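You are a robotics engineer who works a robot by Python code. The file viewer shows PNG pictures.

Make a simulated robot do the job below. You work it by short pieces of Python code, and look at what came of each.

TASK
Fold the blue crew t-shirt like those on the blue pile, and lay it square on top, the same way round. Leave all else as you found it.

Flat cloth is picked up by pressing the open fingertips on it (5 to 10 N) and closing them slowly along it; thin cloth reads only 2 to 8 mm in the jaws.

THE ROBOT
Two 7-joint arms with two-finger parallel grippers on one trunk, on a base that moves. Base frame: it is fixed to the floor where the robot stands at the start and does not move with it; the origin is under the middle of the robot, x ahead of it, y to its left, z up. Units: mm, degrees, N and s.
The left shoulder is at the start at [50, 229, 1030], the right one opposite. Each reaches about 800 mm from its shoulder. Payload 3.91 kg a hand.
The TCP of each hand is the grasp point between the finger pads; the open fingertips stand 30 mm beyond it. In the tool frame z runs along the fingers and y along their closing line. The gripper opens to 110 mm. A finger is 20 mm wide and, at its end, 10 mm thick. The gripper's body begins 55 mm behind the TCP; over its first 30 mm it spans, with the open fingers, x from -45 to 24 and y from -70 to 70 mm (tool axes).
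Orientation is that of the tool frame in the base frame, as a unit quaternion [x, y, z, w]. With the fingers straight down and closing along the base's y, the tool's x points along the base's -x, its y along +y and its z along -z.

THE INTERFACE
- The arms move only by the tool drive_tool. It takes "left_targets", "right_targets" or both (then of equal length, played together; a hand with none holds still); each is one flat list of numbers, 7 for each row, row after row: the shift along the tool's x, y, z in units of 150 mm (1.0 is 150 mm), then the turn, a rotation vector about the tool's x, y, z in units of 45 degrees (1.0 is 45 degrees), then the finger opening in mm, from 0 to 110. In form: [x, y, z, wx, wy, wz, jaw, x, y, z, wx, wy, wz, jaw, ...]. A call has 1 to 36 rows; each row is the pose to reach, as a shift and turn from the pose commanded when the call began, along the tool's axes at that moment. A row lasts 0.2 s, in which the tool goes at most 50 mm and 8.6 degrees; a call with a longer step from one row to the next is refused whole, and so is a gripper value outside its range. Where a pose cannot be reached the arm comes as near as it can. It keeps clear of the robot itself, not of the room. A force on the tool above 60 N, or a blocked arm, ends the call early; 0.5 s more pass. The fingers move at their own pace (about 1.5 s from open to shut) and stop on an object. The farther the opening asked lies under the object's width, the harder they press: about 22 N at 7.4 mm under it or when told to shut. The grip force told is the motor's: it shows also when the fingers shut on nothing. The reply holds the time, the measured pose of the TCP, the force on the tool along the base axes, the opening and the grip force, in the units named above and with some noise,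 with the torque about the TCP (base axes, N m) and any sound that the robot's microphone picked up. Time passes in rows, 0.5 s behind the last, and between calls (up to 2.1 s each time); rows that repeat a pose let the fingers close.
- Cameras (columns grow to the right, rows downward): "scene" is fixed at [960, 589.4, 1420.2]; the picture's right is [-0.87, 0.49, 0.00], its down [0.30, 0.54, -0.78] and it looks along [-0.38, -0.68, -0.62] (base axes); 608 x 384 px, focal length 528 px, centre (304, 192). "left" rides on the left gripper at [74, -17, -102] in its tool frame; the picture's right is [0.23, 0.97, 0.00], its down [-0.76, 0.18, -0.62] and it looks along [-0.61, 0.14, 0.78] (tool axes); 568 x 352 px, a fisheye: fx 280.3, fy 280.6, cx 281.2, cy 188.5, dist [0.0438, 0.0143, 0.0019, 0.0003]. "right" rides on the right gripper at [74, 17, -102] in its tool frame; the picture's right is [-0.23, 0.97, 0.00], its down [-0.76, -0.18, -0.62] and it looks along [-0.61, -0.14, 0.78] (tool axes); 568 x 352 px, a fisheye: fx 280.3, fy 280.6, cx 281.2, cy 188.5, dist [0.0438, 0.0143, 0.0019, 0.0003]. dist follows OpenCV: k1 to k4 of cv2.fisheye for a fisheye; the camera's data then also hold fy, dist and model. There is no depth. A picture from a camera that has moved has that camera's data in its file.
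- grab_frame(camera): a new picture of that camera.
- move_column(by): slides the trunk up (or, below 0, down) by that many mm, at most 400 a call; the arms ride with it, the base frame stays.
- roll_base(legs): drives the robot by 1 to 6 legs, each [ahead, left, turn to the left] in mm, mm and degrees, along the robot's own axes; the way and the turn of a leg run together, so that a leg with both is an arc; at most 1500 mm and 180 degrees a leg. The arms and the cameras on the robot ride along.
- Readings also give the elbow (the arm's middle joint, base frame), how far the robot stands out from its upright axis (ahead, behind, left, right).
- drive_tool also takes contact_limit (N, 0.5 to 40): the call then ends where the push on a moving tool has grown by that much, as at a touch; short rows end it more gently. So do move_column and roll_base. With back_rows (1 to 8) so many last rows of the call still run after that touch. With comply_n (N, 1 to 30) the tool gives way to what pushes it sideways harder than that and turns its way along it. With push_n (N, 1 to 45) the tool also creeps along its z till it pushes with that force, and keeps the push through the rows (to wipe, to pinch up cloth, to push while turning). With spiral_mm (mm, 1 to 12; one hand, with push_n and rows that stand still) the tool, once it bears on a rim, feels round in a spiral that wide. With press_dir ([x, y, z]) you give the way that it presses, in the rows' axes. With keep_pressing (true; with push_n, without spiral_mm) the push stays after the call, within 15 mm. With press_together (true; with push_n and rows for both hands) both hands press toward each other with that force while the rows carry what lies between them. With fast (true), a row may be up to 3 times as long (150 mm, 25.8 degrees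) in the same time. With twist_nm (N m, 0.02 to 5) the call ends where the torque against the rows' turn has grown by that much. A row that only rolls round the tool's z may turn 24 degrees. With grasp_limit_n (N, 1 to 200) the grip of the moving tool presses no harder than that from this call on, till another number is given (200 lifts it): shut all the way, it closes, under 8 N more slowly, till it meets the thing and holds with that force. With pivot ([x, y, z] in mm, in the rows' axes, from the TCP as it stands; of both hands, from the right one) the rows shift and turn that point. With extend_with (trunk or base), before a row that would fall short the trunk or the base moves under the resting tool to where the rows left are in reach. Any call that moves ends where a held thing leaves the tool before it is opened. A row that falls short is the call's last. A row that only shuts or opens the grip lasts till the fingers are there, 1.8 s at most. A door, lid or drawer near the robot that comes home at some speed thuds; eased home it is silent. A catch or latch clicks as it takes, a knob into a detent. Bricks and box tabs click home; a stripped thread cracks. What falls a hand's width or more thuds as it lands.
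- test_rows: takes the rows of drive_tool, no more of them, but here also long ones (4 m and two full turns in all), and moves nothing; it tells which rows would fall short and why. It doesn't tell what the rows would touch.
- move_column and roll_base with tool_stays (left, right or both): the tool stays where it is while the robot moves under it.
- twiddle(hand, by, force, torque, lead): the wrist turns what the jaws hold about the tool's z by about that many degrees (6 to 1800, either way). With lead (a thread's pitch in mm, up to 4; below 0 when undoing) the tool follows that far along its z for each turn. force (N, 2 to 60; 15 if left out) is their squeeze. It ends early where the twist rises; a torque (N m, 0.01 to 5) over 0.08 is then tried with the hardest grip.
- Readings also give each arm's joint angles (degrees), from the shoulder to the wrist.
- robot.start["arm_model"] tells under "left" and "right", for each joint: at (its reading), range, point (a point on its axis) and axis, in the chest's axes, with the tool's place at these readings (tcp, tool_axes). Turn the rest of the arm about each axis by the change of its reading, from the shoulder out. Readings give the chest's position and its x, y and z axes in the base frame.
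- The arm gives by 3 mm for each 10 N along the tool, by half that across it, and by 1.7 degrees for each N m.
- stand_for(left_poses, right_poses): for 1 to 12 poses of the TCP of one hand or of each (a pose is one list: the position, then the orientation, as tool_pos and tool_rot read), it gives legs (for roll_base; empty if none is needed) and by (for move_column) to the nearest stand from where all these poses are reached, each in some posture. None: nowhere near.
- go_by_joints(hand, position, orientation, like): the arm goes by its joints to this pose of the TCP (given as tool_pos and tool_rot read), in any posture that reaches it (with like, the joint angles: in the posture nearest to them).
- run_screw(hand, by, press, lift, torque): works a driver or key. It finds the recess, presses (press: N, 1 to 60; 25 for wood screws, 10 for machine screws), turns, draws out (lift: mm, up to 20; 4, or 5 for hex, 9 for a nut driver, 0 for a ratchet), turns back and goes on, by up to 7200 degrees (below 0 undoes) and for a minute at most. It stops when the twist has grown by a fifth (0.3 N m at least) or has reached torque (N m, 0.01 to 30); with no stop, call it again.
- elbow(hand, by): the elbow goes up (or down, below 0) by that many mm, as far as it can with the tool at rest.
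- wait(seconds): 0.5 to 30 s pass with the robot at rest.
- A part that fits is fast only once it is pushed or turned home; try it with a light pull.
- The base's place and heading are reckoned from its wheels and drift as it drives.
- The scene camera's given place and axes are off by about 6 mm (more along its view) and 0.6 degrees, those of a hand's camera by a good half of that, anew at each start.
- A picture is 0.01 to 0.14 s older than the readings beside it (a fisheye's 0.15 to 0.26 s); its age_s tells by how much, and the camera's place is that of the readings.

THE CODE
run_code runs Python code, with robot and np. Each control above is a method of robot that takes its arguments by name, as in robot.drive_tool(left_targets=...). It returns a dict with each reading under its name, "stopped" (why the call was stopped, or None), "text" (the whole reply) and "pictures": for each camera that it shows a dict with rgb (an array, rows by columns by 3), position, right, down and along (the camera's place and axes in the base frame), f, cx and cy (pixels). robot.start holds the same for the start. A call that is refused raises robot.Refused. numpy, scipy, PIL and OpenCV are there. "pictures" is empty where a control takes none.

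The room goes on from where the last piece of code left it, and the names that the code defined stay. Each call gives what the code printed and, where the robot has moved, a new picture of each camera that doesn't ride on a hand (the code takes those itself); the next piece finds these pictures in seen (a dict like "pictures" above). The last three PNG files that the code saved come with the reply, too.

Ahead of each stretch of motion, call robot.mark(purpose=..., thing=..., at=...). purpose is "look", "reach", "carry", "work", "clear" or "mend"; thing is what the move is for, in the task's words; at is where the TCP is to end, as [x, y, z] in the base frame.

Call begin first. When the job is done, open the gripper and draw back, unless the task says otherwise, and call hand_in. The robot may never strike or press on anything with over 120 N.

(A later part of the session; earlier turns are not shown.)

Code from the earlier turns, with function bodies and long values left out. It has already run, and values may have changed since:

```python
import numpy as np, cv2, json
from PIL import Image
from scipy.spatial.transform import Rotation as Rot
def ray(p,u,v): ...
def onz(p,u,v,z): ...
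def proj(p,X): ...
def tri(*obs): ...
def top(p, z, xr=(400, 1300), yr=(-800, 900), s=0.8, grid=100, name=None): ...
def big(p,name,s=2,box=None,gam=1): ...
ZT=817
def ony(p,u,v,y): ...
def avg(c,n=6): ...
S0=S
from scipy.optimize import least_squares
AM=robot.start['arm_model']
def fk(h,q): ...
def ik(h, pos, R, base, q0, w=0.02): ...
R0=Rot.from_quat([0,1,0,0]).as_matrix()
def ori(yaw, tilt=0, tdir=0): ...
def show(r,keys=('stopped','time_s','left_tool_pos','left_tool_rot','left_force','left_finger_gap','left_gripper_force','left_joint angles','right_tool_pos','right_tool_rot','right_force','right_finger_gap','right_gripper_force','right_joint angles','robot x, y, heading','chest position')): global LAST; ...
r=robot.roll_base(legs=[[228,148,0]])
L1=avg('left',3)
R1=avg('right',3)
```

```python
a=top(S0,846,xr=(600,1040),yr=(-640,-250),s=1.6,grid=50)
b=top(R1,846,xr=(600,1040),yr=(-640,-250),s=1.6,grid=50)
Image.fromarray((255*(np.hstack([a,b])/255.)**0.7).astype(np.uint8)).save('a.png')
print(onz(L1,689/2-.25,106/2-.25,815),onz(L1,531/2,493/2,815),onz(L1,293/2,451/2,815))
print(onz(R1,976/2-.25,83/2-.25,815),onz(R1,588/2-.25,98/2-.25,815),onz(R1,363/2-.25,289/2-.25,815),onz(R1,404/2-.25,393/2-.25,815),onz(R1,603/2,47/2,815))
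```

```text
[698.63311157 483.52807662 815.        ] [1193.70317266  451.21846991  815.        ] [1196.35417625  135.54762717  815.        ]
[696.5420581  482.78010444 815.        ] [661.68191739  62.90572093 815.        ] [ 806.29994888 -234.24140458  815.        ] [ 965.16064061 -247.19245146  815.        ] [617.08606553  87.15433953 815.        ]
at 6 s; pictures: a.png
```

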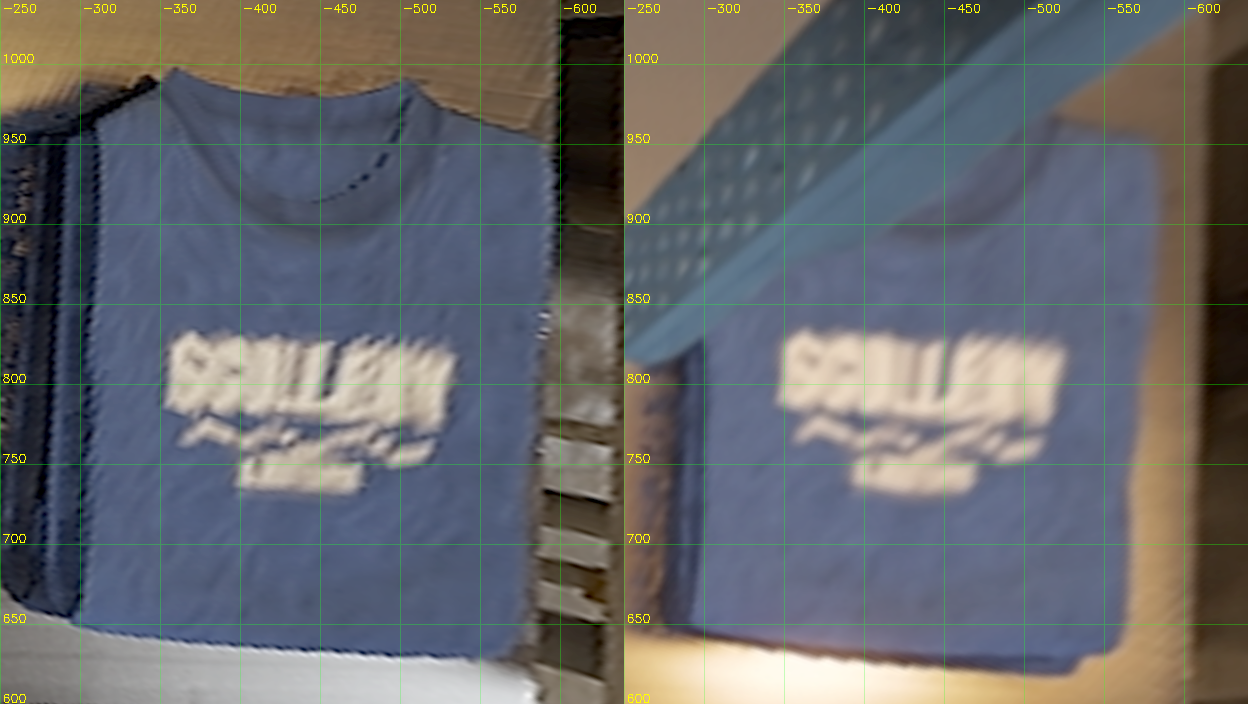

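```python
from scipy.interpolate import PchipInterpolator
from scipy.spatial.transform import RotationSpline, Slerp
def cur(h,r=None):
    r=r or LAST
    return np.array(r[h+'_tool_pos'],float),Rot.from_quat(r[h+'_tool_rot']).as_matrix()
CMD={h:cur(h) for h in('left','right')};JAW={'left':110,'right':110}
def rows_from(h,poses):
    p0,Rc=CMD[h];out=[]
    for p,R,j in poses:
        out+=list(Rc.T@(np.array(p)-p0)/150)+list(np.degrees(Rot.from_matrix(Rc.T@R).as_rotvec())/45)+[float(np.clip(j,0,110))]
    return [float(v) for v in out]
def plan(W,step=40,astep=7,ease=3,n=None,lin=False):
    # W: hand -> list of (pos,R,jaw) waypoints (same count); smooth rows through them
    F={};k=None
    for h,w in W.items():
        w=[(CMD[h][0],CMD[h][1],JAW[h])]+list(w);k=len(w)
        F[h]=w
    seg=np.array([max(max(np.linalg.norm(np.array(w[i+1][0])-np.array(w[i][0]))/step,np.degrees(Rot.from_matrix(w[i][1].T@w[i+1][1]).magnitude())/astep,1e-3) for w in F.values()) for i in range(k-1)])
    T=np.r_[0,np.cumsum(seg)]
    N=n or int(np.ceil(T[-1]*1.08+ease))
    v=np.minimum(1,np.minimum((np.arange(N)+1)/(ease+.5),(N-np.arange(N))/(ease+.5)))
    t=np.minimum(np.cumsum(v)/v.sum()*T[-1],T[-1]);out={}
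    for h,w in F.items():
        pts=np.array([x[0] for x in w],float)
        pp=np.stack([np.interp(t,T,pts[:,i]) for i in range(3)],1) if (lin or k==2) else PchipInterpolator(T,pts)(t)
        RR=Slerp(T,Rot.from_matrix([x[1] for x in w]))(t).as_matrix()
        jj=np.interp(t,T,[x[2] for x in w])
        out[h]=list(zip(pp,RR,jj))
    return out
def test(PL):
    r=robot.test_rows(**{h+'_targets':rows_from(h,v) for h,v in PL.items()});print(len(list(PL.values())[0]),'rows;',r['text'])
def go(PL,quiet=False,**kw):
    global LAST
    r=robot.drive_tool(**{h+'_targets':rows_from(h,v) for h,v in PL.items()},**kw);LAST=r
    for h,v in PL.items():
        JAW[h]=v[-1][2]
        m=cur(h)
        if r['stopped'] or 'push_n' in kw or np.linalg.norm(m[0]-v[-1][0])>6: CMD[h]=m
        else: CMD[h]=(np.array(v[-1][0]),v[-1][1])
    if not quiet: print(r['text'])
    return r
def sync():
    for h in('left','right'): CMD[h]=cur(h)
GL=np.array([801.5,449.5]);GR=np.array([750.7,-167.])
W={'left':[((790,442,960),ori(-85),58),((*GL,858),ori(-95),56)],
   'right':[((738,-145,990),ori(-85),58),((*GR,858),ori(-95),56)]}
PL=plan(W);test(PL)
```

```text
20 rows; every row is in reach
at 6 s; pictures: scene
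```

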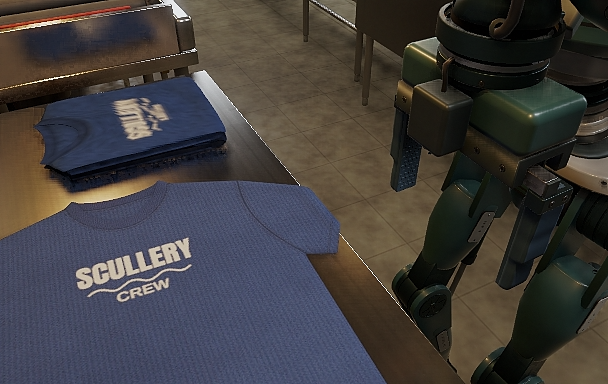

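```python
robot.mark(purpose='reach',thing='blue crew t-shirt',at=[801,450,847])
r=go(PL)
L2=avg('left',2);R2=avg('right',2)
big(L2,'a.png');big(R2,'b.png')
```

```text
time_s: 10.3
left_tool_pos: [800.3, 447.0, 858.8]
left_tool_rot: [0.738, 0.675, -0.001, 0.003]
left_force: [-0.4, 0.7, 0.5]
left_wrist_torque: [-0.01, 0.01, -0.03]
left_finger_gap: 56.7
left_gripper_force: 0.1
left_joint angles: [67.0, 33.6, -85.2, 52.2, 79.8, -71.7, -75.7]
left_elbow: [532.0, 522.8, 1148.0]
right_tool_pos: [750.9, -166.5, 858.1]
right_tool_rot: [0.737, 0.676, -0.001, -0.002]
right_force: [-0.1, -0.3, 0.2]
right_wrist_torque: [0.03, -0.04, 0.0]
right_finger_gap: 56.3
right_gripper_force: 0.1
right_joint angles: [74.5, 42.9, -103.2, 71.1, -93.4, 64.0, -54.8]
right_elbow: [509.3, -285.6, 1183.1]
left joints allow a turn about the tool's z of: [90.0, -250.0]
right joints allow a turn about the tool's z of: [220.0, -110.0]
trunk travel left (down, up): [-470.0, 33.0]
robot x, y, heading: [229.6, 142.6, 0.1]
stands out: [631.0, 295.0, 443.0, 492.0]
chest position: [229.0, 137.9, 1248.7]
chest axes: [[1.0, 0.0008, 0.0001], [-0.0008, 1.0, 0.0], [-0.0001, 0.0, 1.0]]
at 10 s; pictures: scene, a.png, b.png
```

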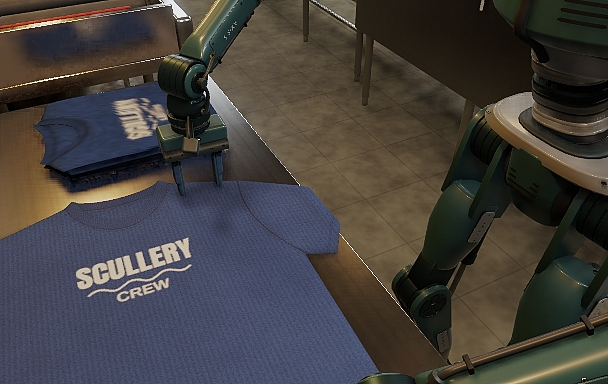

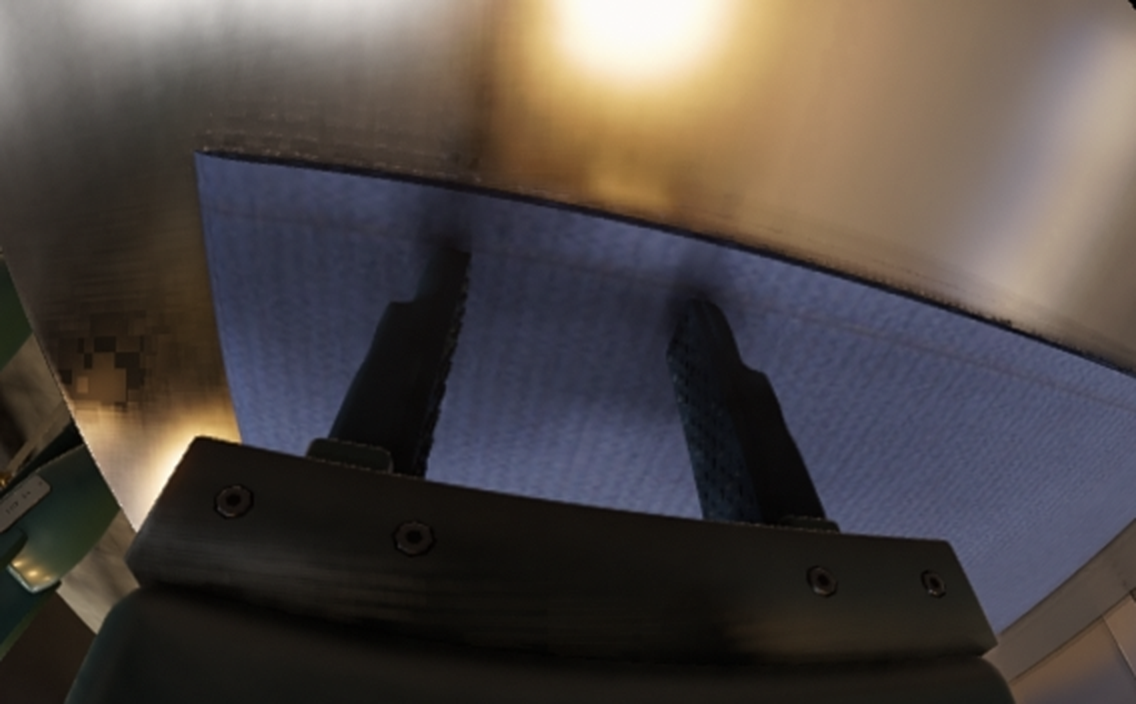

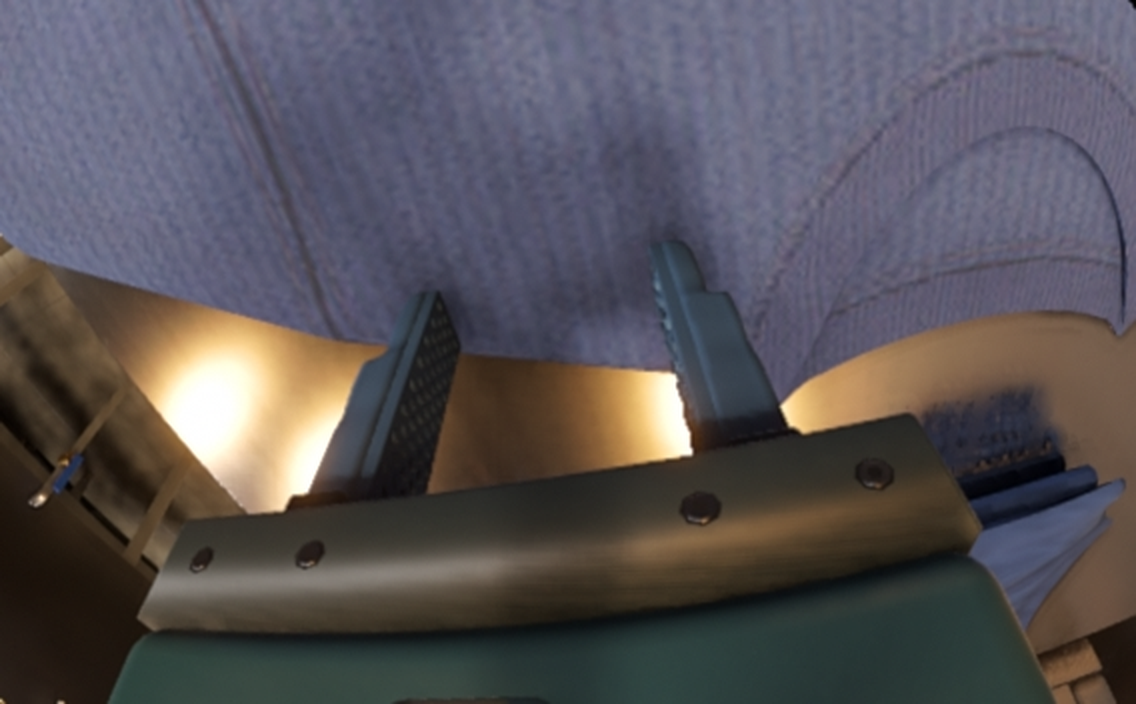

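```python
for z in(814,817):
  print(z,'hem corner',onz(L2,196/2-.25,153/2-.25,z).round(1),'hem',onz(L2,600/2,208/2,z).round(1),'side',onz(L2,240/2,438/2,z).round(1))
  print('  shoulder',onz(R2,560/2,361/2,z).round(1),onz(R2,338/2,339/2,z).round(1),'collar far tip',onz(R2,1118/2,333/2,z).round(1))
print(tri((L2,196/2-.25,153/2-.25),(L1,689/2-.25,106/2-.25),(R1,976/2-.25,83/2-.25)))
```

```text
814 hem corner [689.6 472.9 814. ] hem [809.3 465.5 814. ] side [680. 354. 814.]
  shoulder [ 739.6 -198.5  814. ] [ 672.9 -167.   814. ] collar far tip [ 968.  -254.4  814. ]
817 hem corner [691.7 473.9 817. ] hem [809.  466.7 817. ] side [682.2 357.5 817. ]
  shoulder [ 740.3 -196.3  817. ] [ 675.1 -165.5  817. ] collar far tip [ 964.  -251.1  817. ]
(array([696.2, 478.1, 823.8]), [1.9, 3.3, 2.3])
at 10 s; pictures: none, as the robot has not moved
```

```python
GL=np.array([798.,447.]);
PL={'left':[((800,448.5,855),ori(-95),56),((*GL,852),ori(-95),56)]+[((*GL,852),ori(-95),56)]*6,
    'right':[((*GR,855),ori(-95),56),((*GR,852),ori(-95),56)]+[((*GR,852),ori(-95),56)]*6}
r=go(PL,push_n=7)
```

```text
time_s: 12.1
left_tool_pos: [798.5, 444.1, 853.0]
left_tool_rot: [0.737, 0.676, 0.001, 0.001]
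left_force: [-0.1, -0.2, 5.1]
left_mean force: [0.72, 1.02, 8.17]
left_wrist_torque: [-0.03, -0.01, 0.0]
left_finger_gap: 56.7
left_gripper_force: 0.0
left_joint angles: [66.1, 33.0, -85.2, 51.8, 79.2, -71.2, -75.3]
left_elbow: [526.8, 519.3, 1143.3]
right_tool_pos: [750.5, -167.3, 852.3]
right_tool_rot: [0.737, 0.676, 0.002, 0.0]
right_force: [-2.1, 0.4, 7.8]
right_mean force: [-0.24, -1.23, 8.54]
right_wrist_torque: [0.04, 0.06, -0.02]
right_finger_gap: 56.3
right_gripper_force: 0.1
right_joint angles: [73.7, 42.5, -103.1, 70.2, -93.8, 63.1, -54.9]
right_elbow: [511.4, -283.6, 1180.4]
left joints allow a turn about the tool's z of: [90.0, -250.0]
right joints allow a turn about the tool's z of: [220.0, -110.0]
trunk travel left (down, up): [-470.0, 33.0]
robot x, y, heading: [229.6, 142.6, 0.1]
stands out: [628.0, 295.0, 440.0, 489.0]
chest position: [228.1, 139.1, 1250.3]
chest axes: [[1.0, 0.0008, 0.0011], [-0.0008, 1.0, 0.0], [-0.0011, 0.0, 1.0]]
at 12 s; pictures: scene
```

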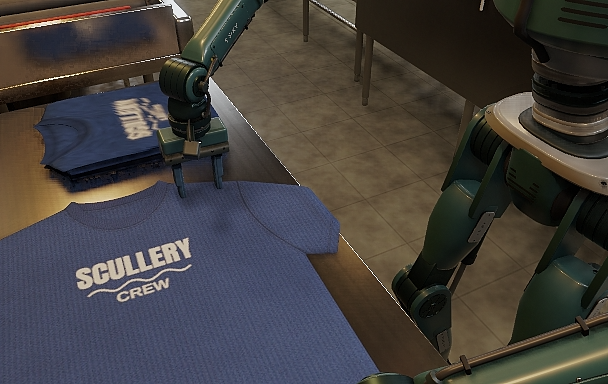

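```python
ZT=821
js=list(np.linspace(56,0,13)[1:])+[0,0]
PL={h:[(CMD[h][0],CMD[h][1],j) for j in js] for h in('left','right')}
r=go(PL,push_n=7)
L3=avg('left',1);R3=avg('right',1)
big(L3,'a.png',gam=.7);big(R3,'b.png',gam=.7)
```

```text
time_s: 22.1
left_tool_pos: [798.4, 443.9, 853.1]
left_tool_rot: [0.735, 0.678, 0.003, 0.003]
left_force: [0.3, -0.6, 6.8]
left_mean force: [0.26, -0.21, 6.98]
left_wrist_torque: [-0.03, 0.01, 0.0]
left_finger_gap: 4.5
left_gripper_force: 22.3
left_joint angles: [65.9, 33.5, -85.0, 52.8, 78.7, -70.8, -74.5]
left_elbow: [524.8, 523.1, 1140.0]
right_tool_pos: [750.5, -165.7, 853.6]
right_tool_rot: [0.738, 0.675, 0.005, -0.001]
right_force: [0.3, 0.9, 6.7]
right_mean force: [0.49, 0.65, 6.9]
right_wrist_torque: [0.06, -0.03, -0.02]
right_finger_gap: 4.9
right_gripper_force: 5.9
right_joint angles: [73.5, 42.6, -102.9, 70.4, -93.7, 62.9, -54.9]
right_elbow: [510.0, -284.4, 1173.9]
left joints allow a turn about the tool's z of: [90.0, -250.0]
right joints allow a turn about the tool's z of: [220.0, -110.0]
trunk travel left (down, up): [-470.0, 33.0]
robot x, y, heading: [229.6, 142.6, 0.1]
stands out: [627.0, 295.0, 442.0, 490.0]
chest position: [228.1, 139.2, 1250.4]
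chest axes: [[1.0, 0.0008, 0.0012], [-0.0008, 1.0, -0.0001], [-0.0012, 0.0001, 1.0]]
at 22 s; pictures: scene, a.png, b.png
```

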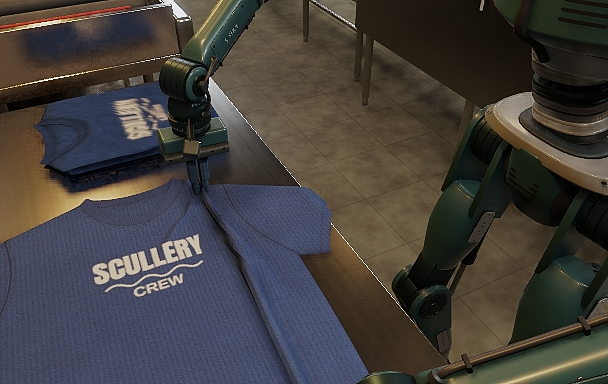

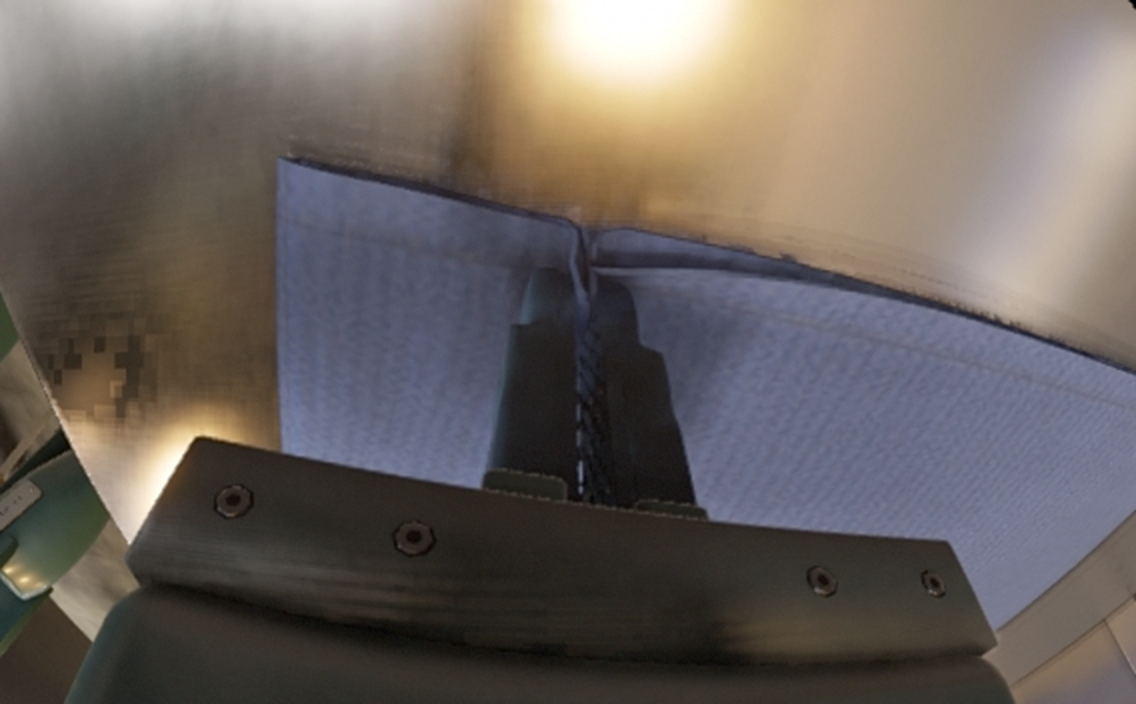

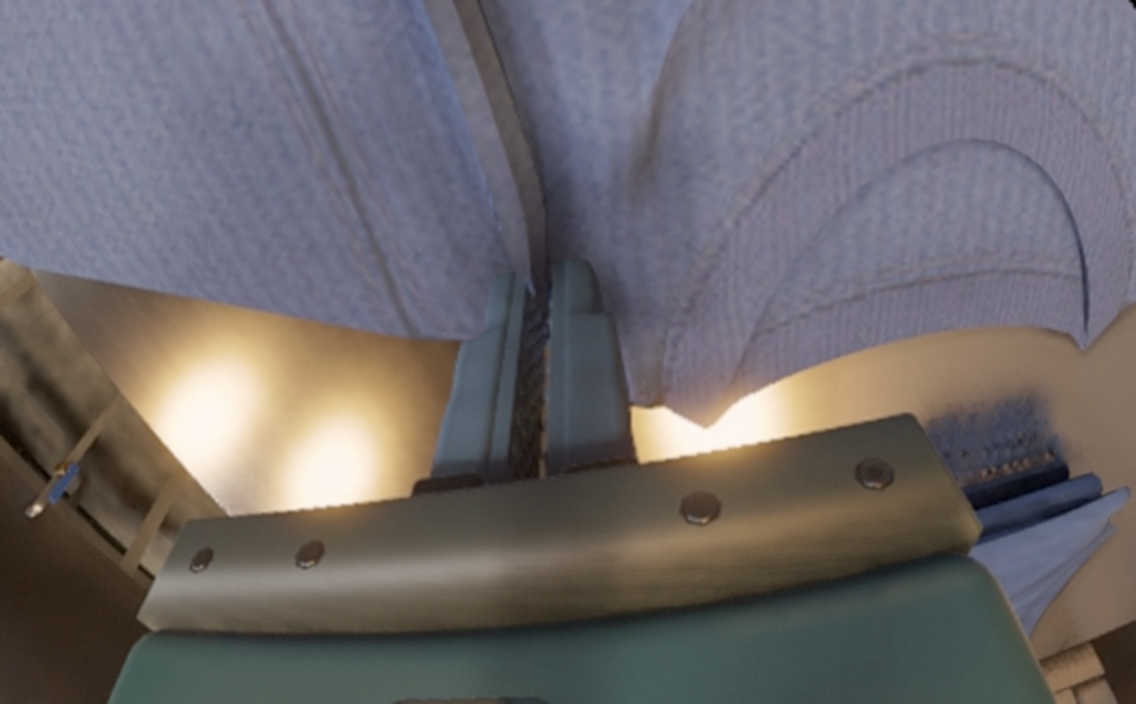

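```python
r=robot.grab_frame(camera='scene');print(r['text'])
S3=r['pictures']['scene']
big(S3,'a.png',4,(100,140,420,384),0.7)
big(L3,'b.png',6,(230,80,400,200),0.6)
top(S3,823,name='c.png',xr=(540,1140),yr=(-320,400),s=1.4,grid=50)
```

```text
taken
at 22 s; pictures: a.png, b.png, c.png
```

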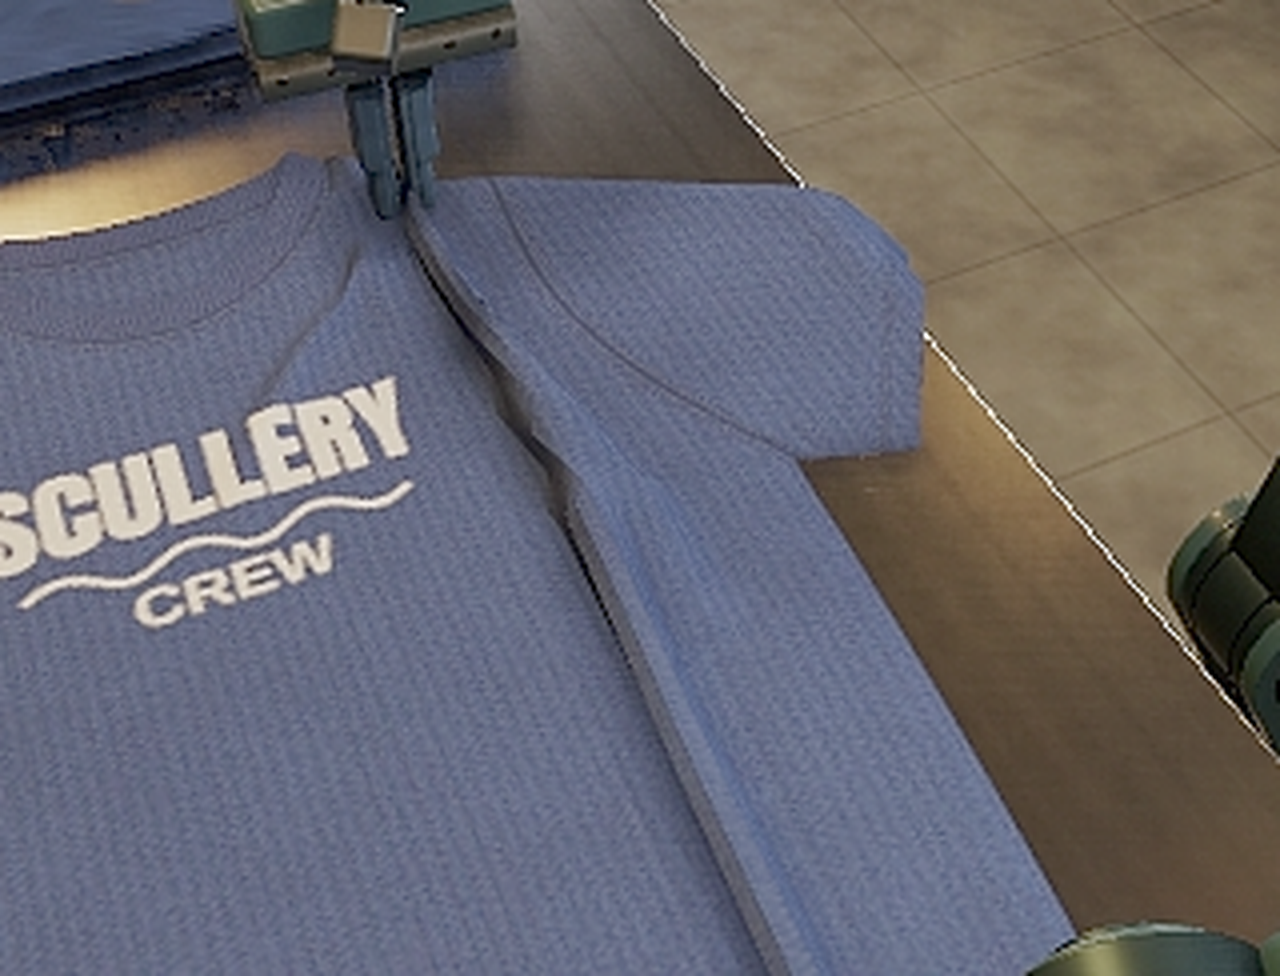

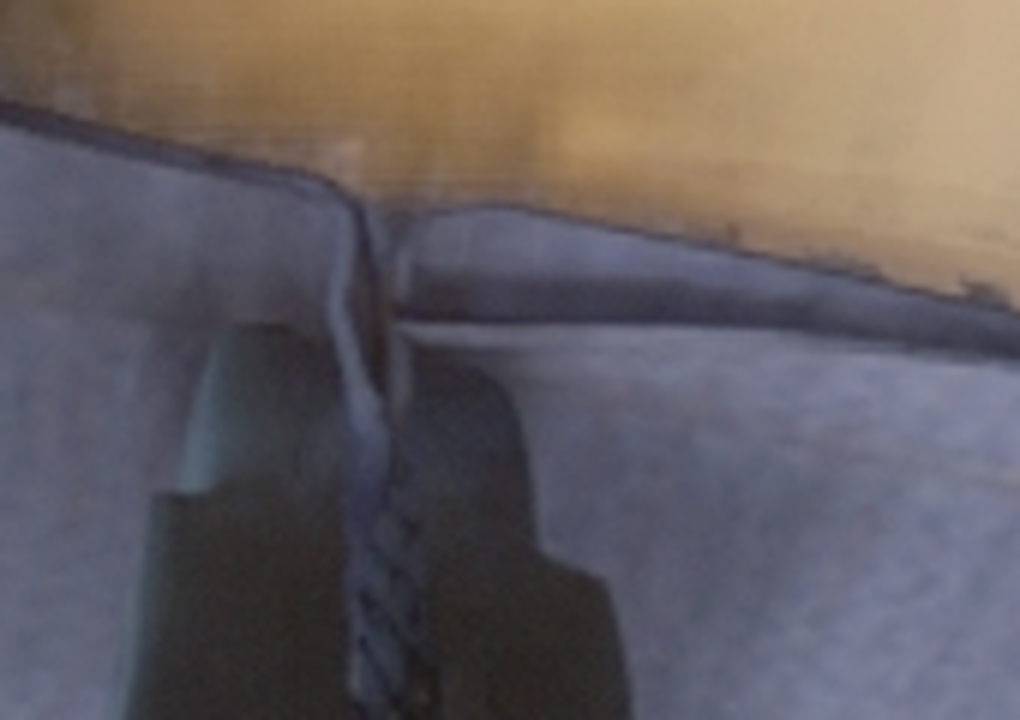

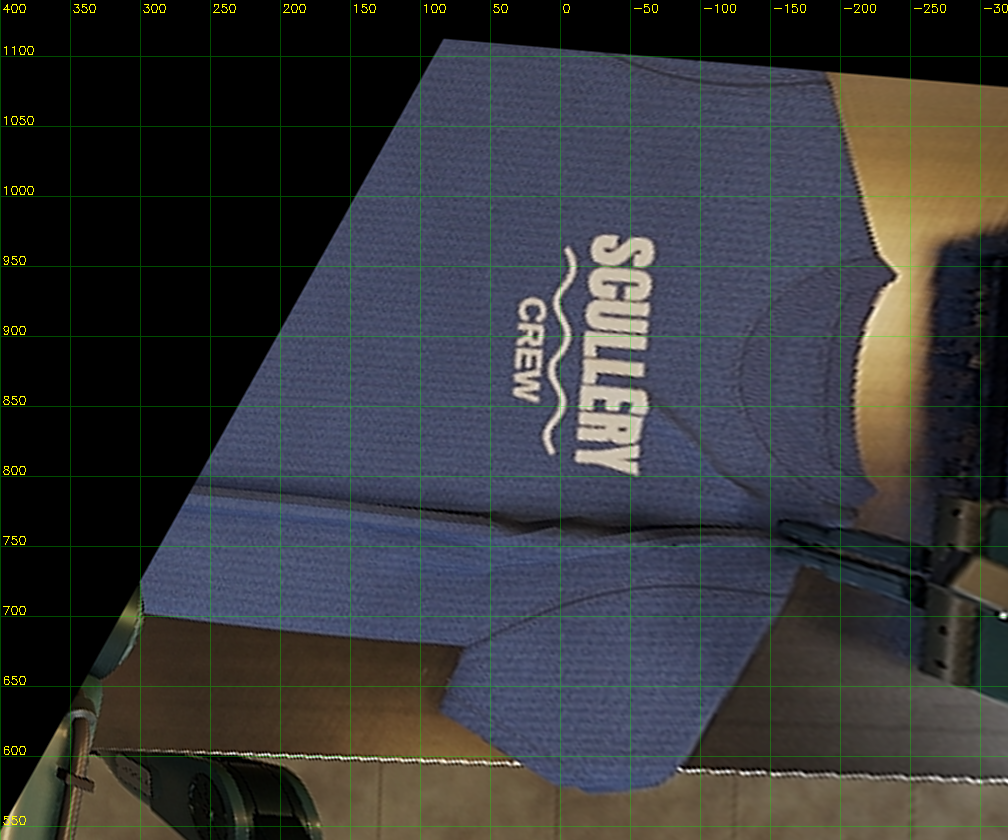

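```python
def pair(xm,ym,h,ang,tilt,D,jaw=0):
    # fingertip line: middle (xm,ym), height h over the table, heading ang
    e=np.array([-np.sin(np.radians(ang)),np.cos(np.radians(ang)),0]);R=ori(-90+ang,tilt,ang)
    c=np.array([xm,ym,ZT+h])-30*R[:,2]
    return {'left':(c+e*D/2,R,jaw),'right':(c-e*D/2,R,jaw)}
def pairs(lst):
    ps=[pair(*a) for a in lst];return {h:[p[h] for p in ps] for h in('left','right')}
sync();D0=np.linalg.norm(CMD['left'][0]-CMD['right'][0]);print(D0,(CMD['left'][0]+CMD['right'][0])/2)
PL=plan(pairs([(774.5,139,30,-4.5,0,D0+1),(765,142,200,-3.5,15,D0+3)]),step=28)
for h in PL: PL[h]=[(CMD[h][0],CMD[h][1],0)]+PL[h]+[PL[h][-1]]*2
robot.mark(purpose='work',thing='blue crew t-shirt',at=[650,455,1345])
r=go(PL)
L4=avg('left',1);R4=avg('right',1)
big(L4,'a.png',gam=.7);big(R4,'b.png',gam=.7)
```

```text
611.4792065148249 [774.45 139.1  853.35]
time_s: 25.0
left_tool_pos: [777.2, 446.7, 1045.6]
left_tool_rot: [0.725, 0.677, 0.087, 0.093]
left_force: [0.2, -0.7, -0.5]
left_mean force: [-0.18, -0.8, -0.25]
left_wrist_torque: [-0.03, 0.03, 0.01]
left_finger_gap: 4.5
left_gripper_force: 22.2
left_joint angles: [79.8, 54.1, -79.1, 90.3, 76.3, -80.2, -58.0]
left_elbow: [475.5, 607.0, 1219.2]
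right_tool_pos: [739.0, -165.5, 1043.1]
right_tool_rot: [0.723, 0.679, 0.082, 0.095]
right_force: [0.8, 0.7, 0.5]
right_mean force: [0.18, 0.38, -0.58]
right_wrist_torque: [-0.02, 0.04, -0.01]
right_finger_gap: 4.5
right_gripper_force: 3.9
right_joint angles: [92.4, 59.0, -96.9, 100.9, -100.8, 75.4, -42.7]
right_elbow: [457.4, -344.0, 1250.9]
left joints allow a turn about the tool's z of: [110.0, -230.0]
right joints allow a turn about the tool's z of: [210.0, -130.0]
trunk travel left (down, up): [-470.0, 33.0]
robot x, y, heading: [229.6, 142.6, 0.1]
stands out: [591.0, 295.0, 534.0, 549.0]
chest position: [229.3, 139.1, 1248.8]
chest axes: [[1.0, 0.0007, -0.0001], [-0.0007, 1.0, 0.0], [0.0001, 0.0, 1.0]]
at 25 s; pictures: scene, a.png, b.png
```

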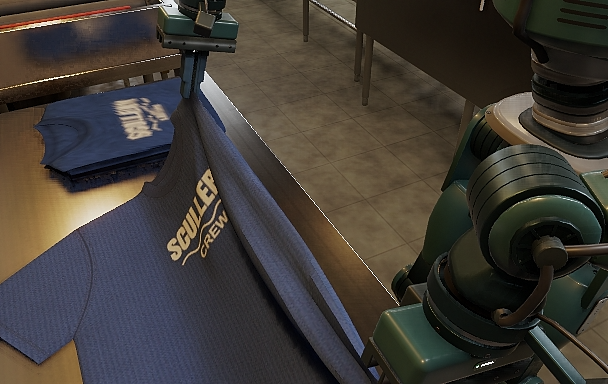

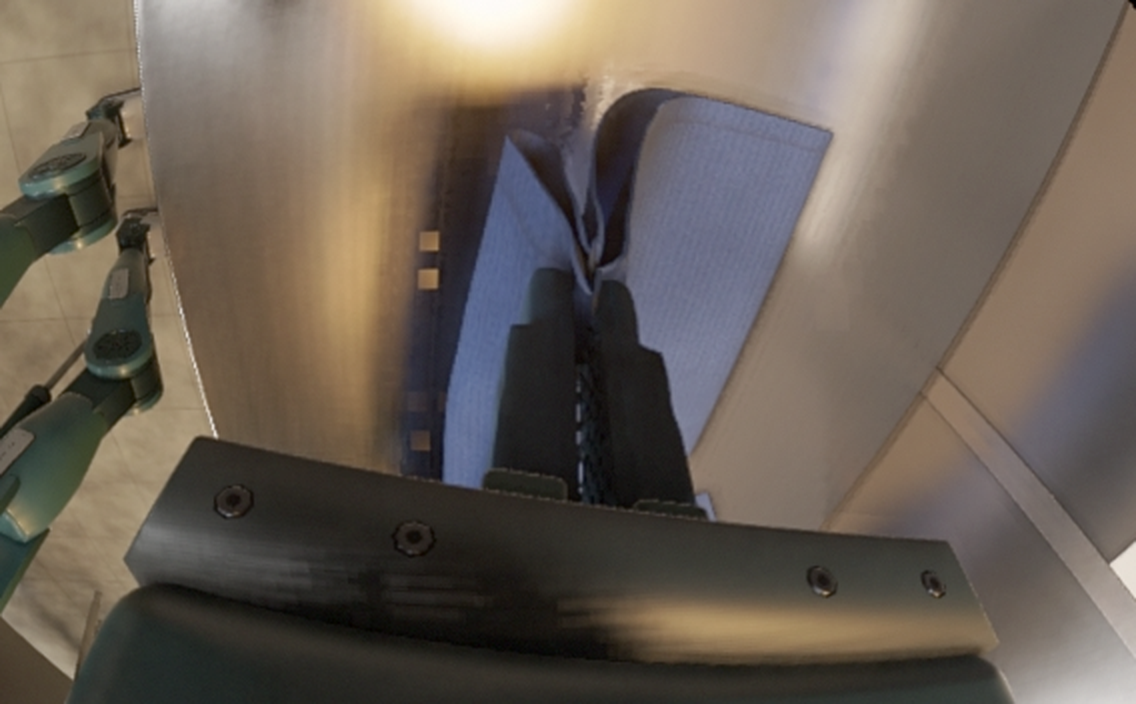

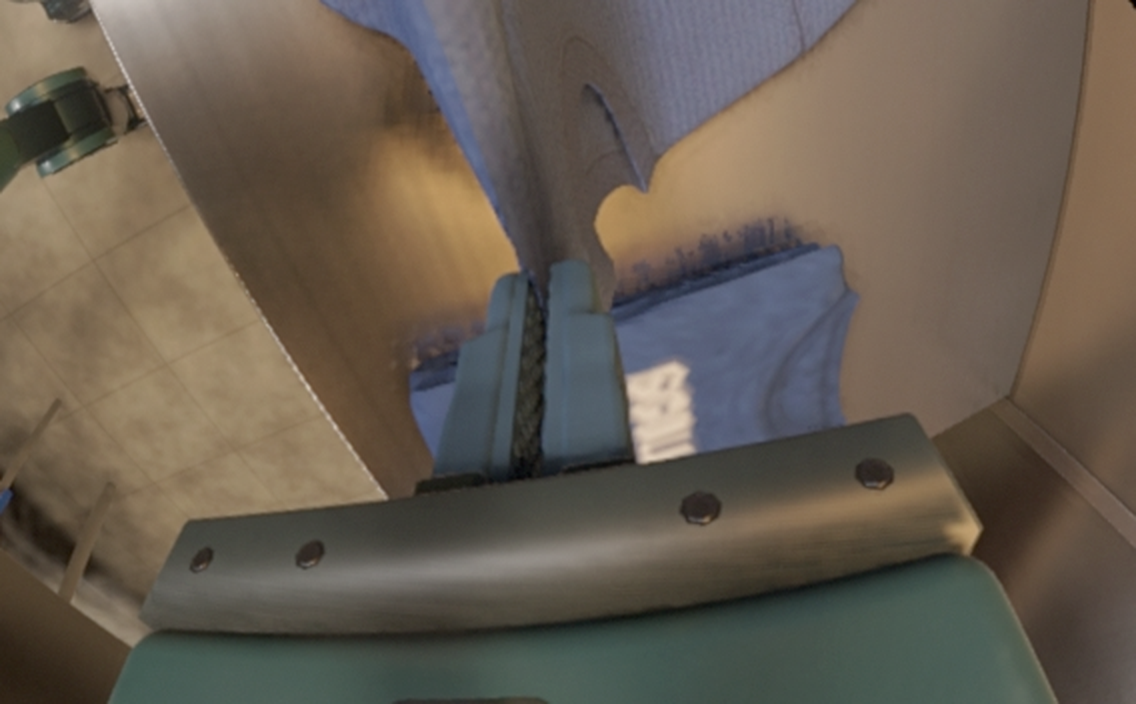

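```python
def tip(h,r=None):
    p,R=cur(h,r);return p+30*R[:,2]
def draw(p,name,lines=(),pts=(),s=2,gam=.7,box=None):
    im=(255*(p['rgb']/255.)**gam).astype(np.uint8)
    x0,y0=(box[0],box[1]) if box else (0,0)
    if box: im=im[box[1]:box[3],box[0]:box[2]]
    im=np.array(Image.fromarray(im).resize((im.shape[1]*s,im.shape[0]*s),Image.LANCZOS))
    for a,b,*c in lines:
        uv=proj(p,np.linspace(a,b,25))
        for u,v in uv:
            if u>-1e3: cv2.circle(im,(int((u+.5-x0)*s),int((v+.5-y0)*s)),1,c[0] if c else (255,0,0),-1)
    for q in pts:
        u,v=proj(p,np.array(q,float)); cv2.circle(im,(int((u+.5-x0)*s),int((v+.5-y0)*s)),4,(0,255,0),1)
    Image.fromarray(im).save(name)
S4=avg('scene',3);a,b=tip('left'),tip('right');dz=np.array([0,0,40.])
ln=[(a,b),(a-dz,b-dz,(255,255,0))]
draw(S4,'a.png',ln,s=3,box=(0,40,430,384));draw(R4,'b.png',ln);draw(L4,'c.png',ln)
```

```text
at 25 s; pictures: a.png, b.png, c.png
```

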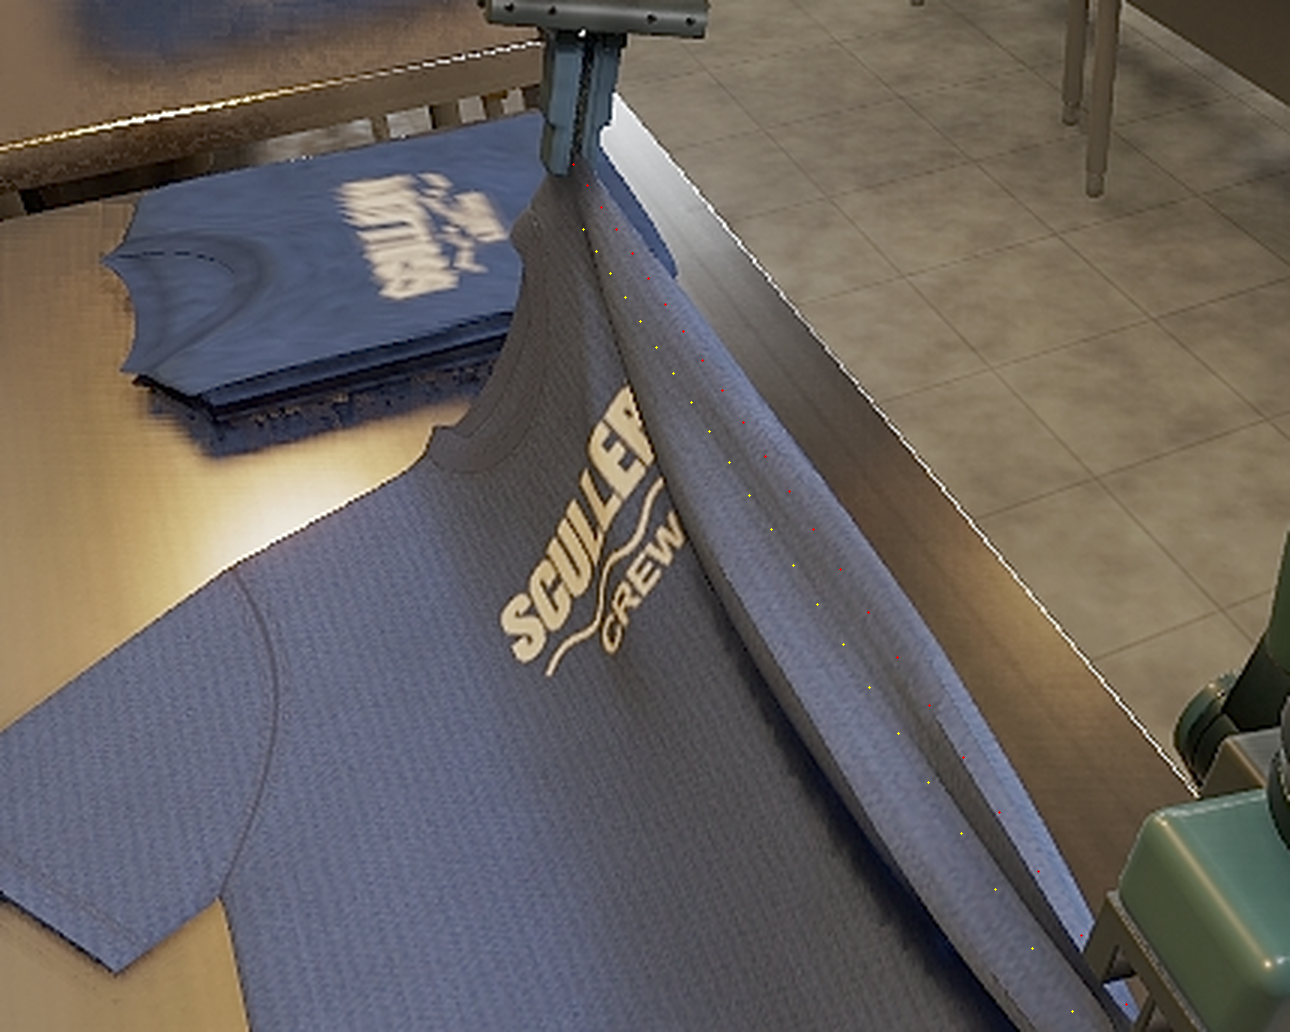

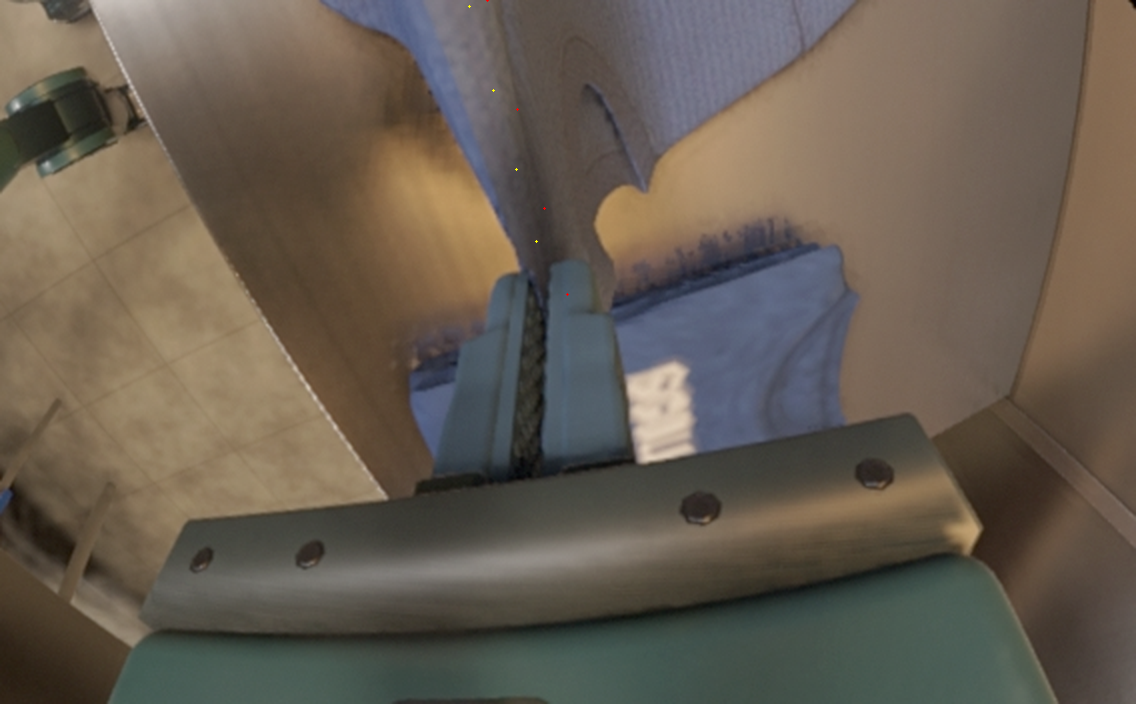

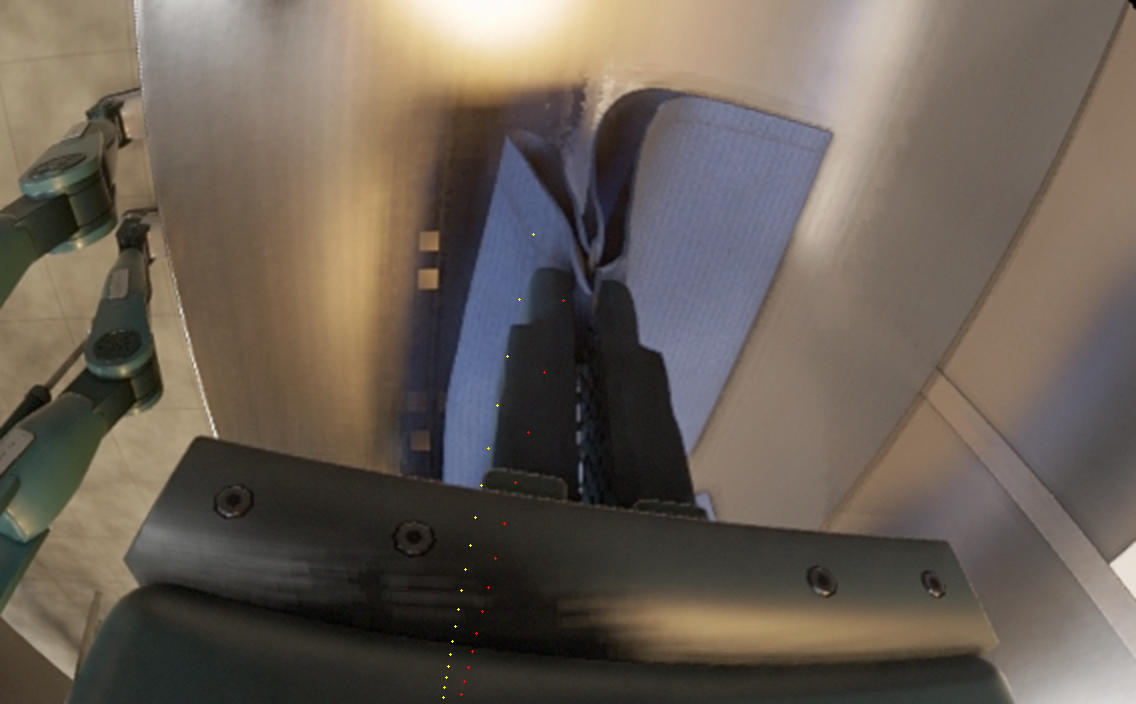

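```python
PL=plan(pairs([(715,146,360,-2.5,27,D0+14)]),step=28)
for h in PL: PL[h]=PL[h]+[PL[h][-1]]*3
r=go(PL)
L5=avg('left',1);R5=avg('right',1);S5=avg('scene',2)
a,b=tip('left'),tip('right');ln=[(a,b),(a-dz,b-dz,(255,255,0))]
draw(S5,'a.png',ln,s=2);draw(R5,'b.png',ln);draw(L5,'c.png',ln)
```

```text
time_s: 28.1
left_tool_pos: [717.6, 459.6, 1204.1]
left_tool_rot: [0.705, 0.671, 0.158, 0.164]
left_force: [0.2, -0.9, -0.4]
left_mean force: [0.17, -1.94, -0.18]
left_wrist_torque: [-0.02, 0.08, -0.03]
left_finger_gap: 4.5
left_gripper_force: 21.9
left_joint angles: [92.7, 66.0, -69.8, 108.8, 81.4, -90.8, -51.6]
left_elbow: [423.8, 643.2, 1262.0]
right_tool_pos: [686.3, -166.1, 1209.2]
right_tool_rot: [0.7, 0.675, 0.164, 0.168]
right_force: [0.5, 1.3, -0.6]
right_mean force: [0.04, 1.57, -0.79]
right_wrist_torque: [0.05, 0.0, 0.05]
right_finger_gap: 4.2
right_gripper_force: 4.1
right_joint angles: [109.4, 69.1, -87.2, 116.9, -95.1, 87.9, -40.3]
right_elbow: [400.1, -370.2, 1295.7]
left joints allow a turn about the tool's z of: [120.0, -220.0]
right joints allow a turn about the tool's z of: [210.0, -130.0]
trunk travel left (down, up): [-470.0, 33.0]
robot x, y, heading: [229.6, 142.6, 0.1]
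stands out: [516.0, 295.0, 572.0, 575.0]
chest position: [229.3, 139.1, 1249.2]
chest axes: [[1.0, 0.0007, -0.0001], [-0.0007, 1.0, 0.0], [0.0001, 0.0, 1.0]]
at 29 s; pictures: scene, a.png, b.png, c.png
```

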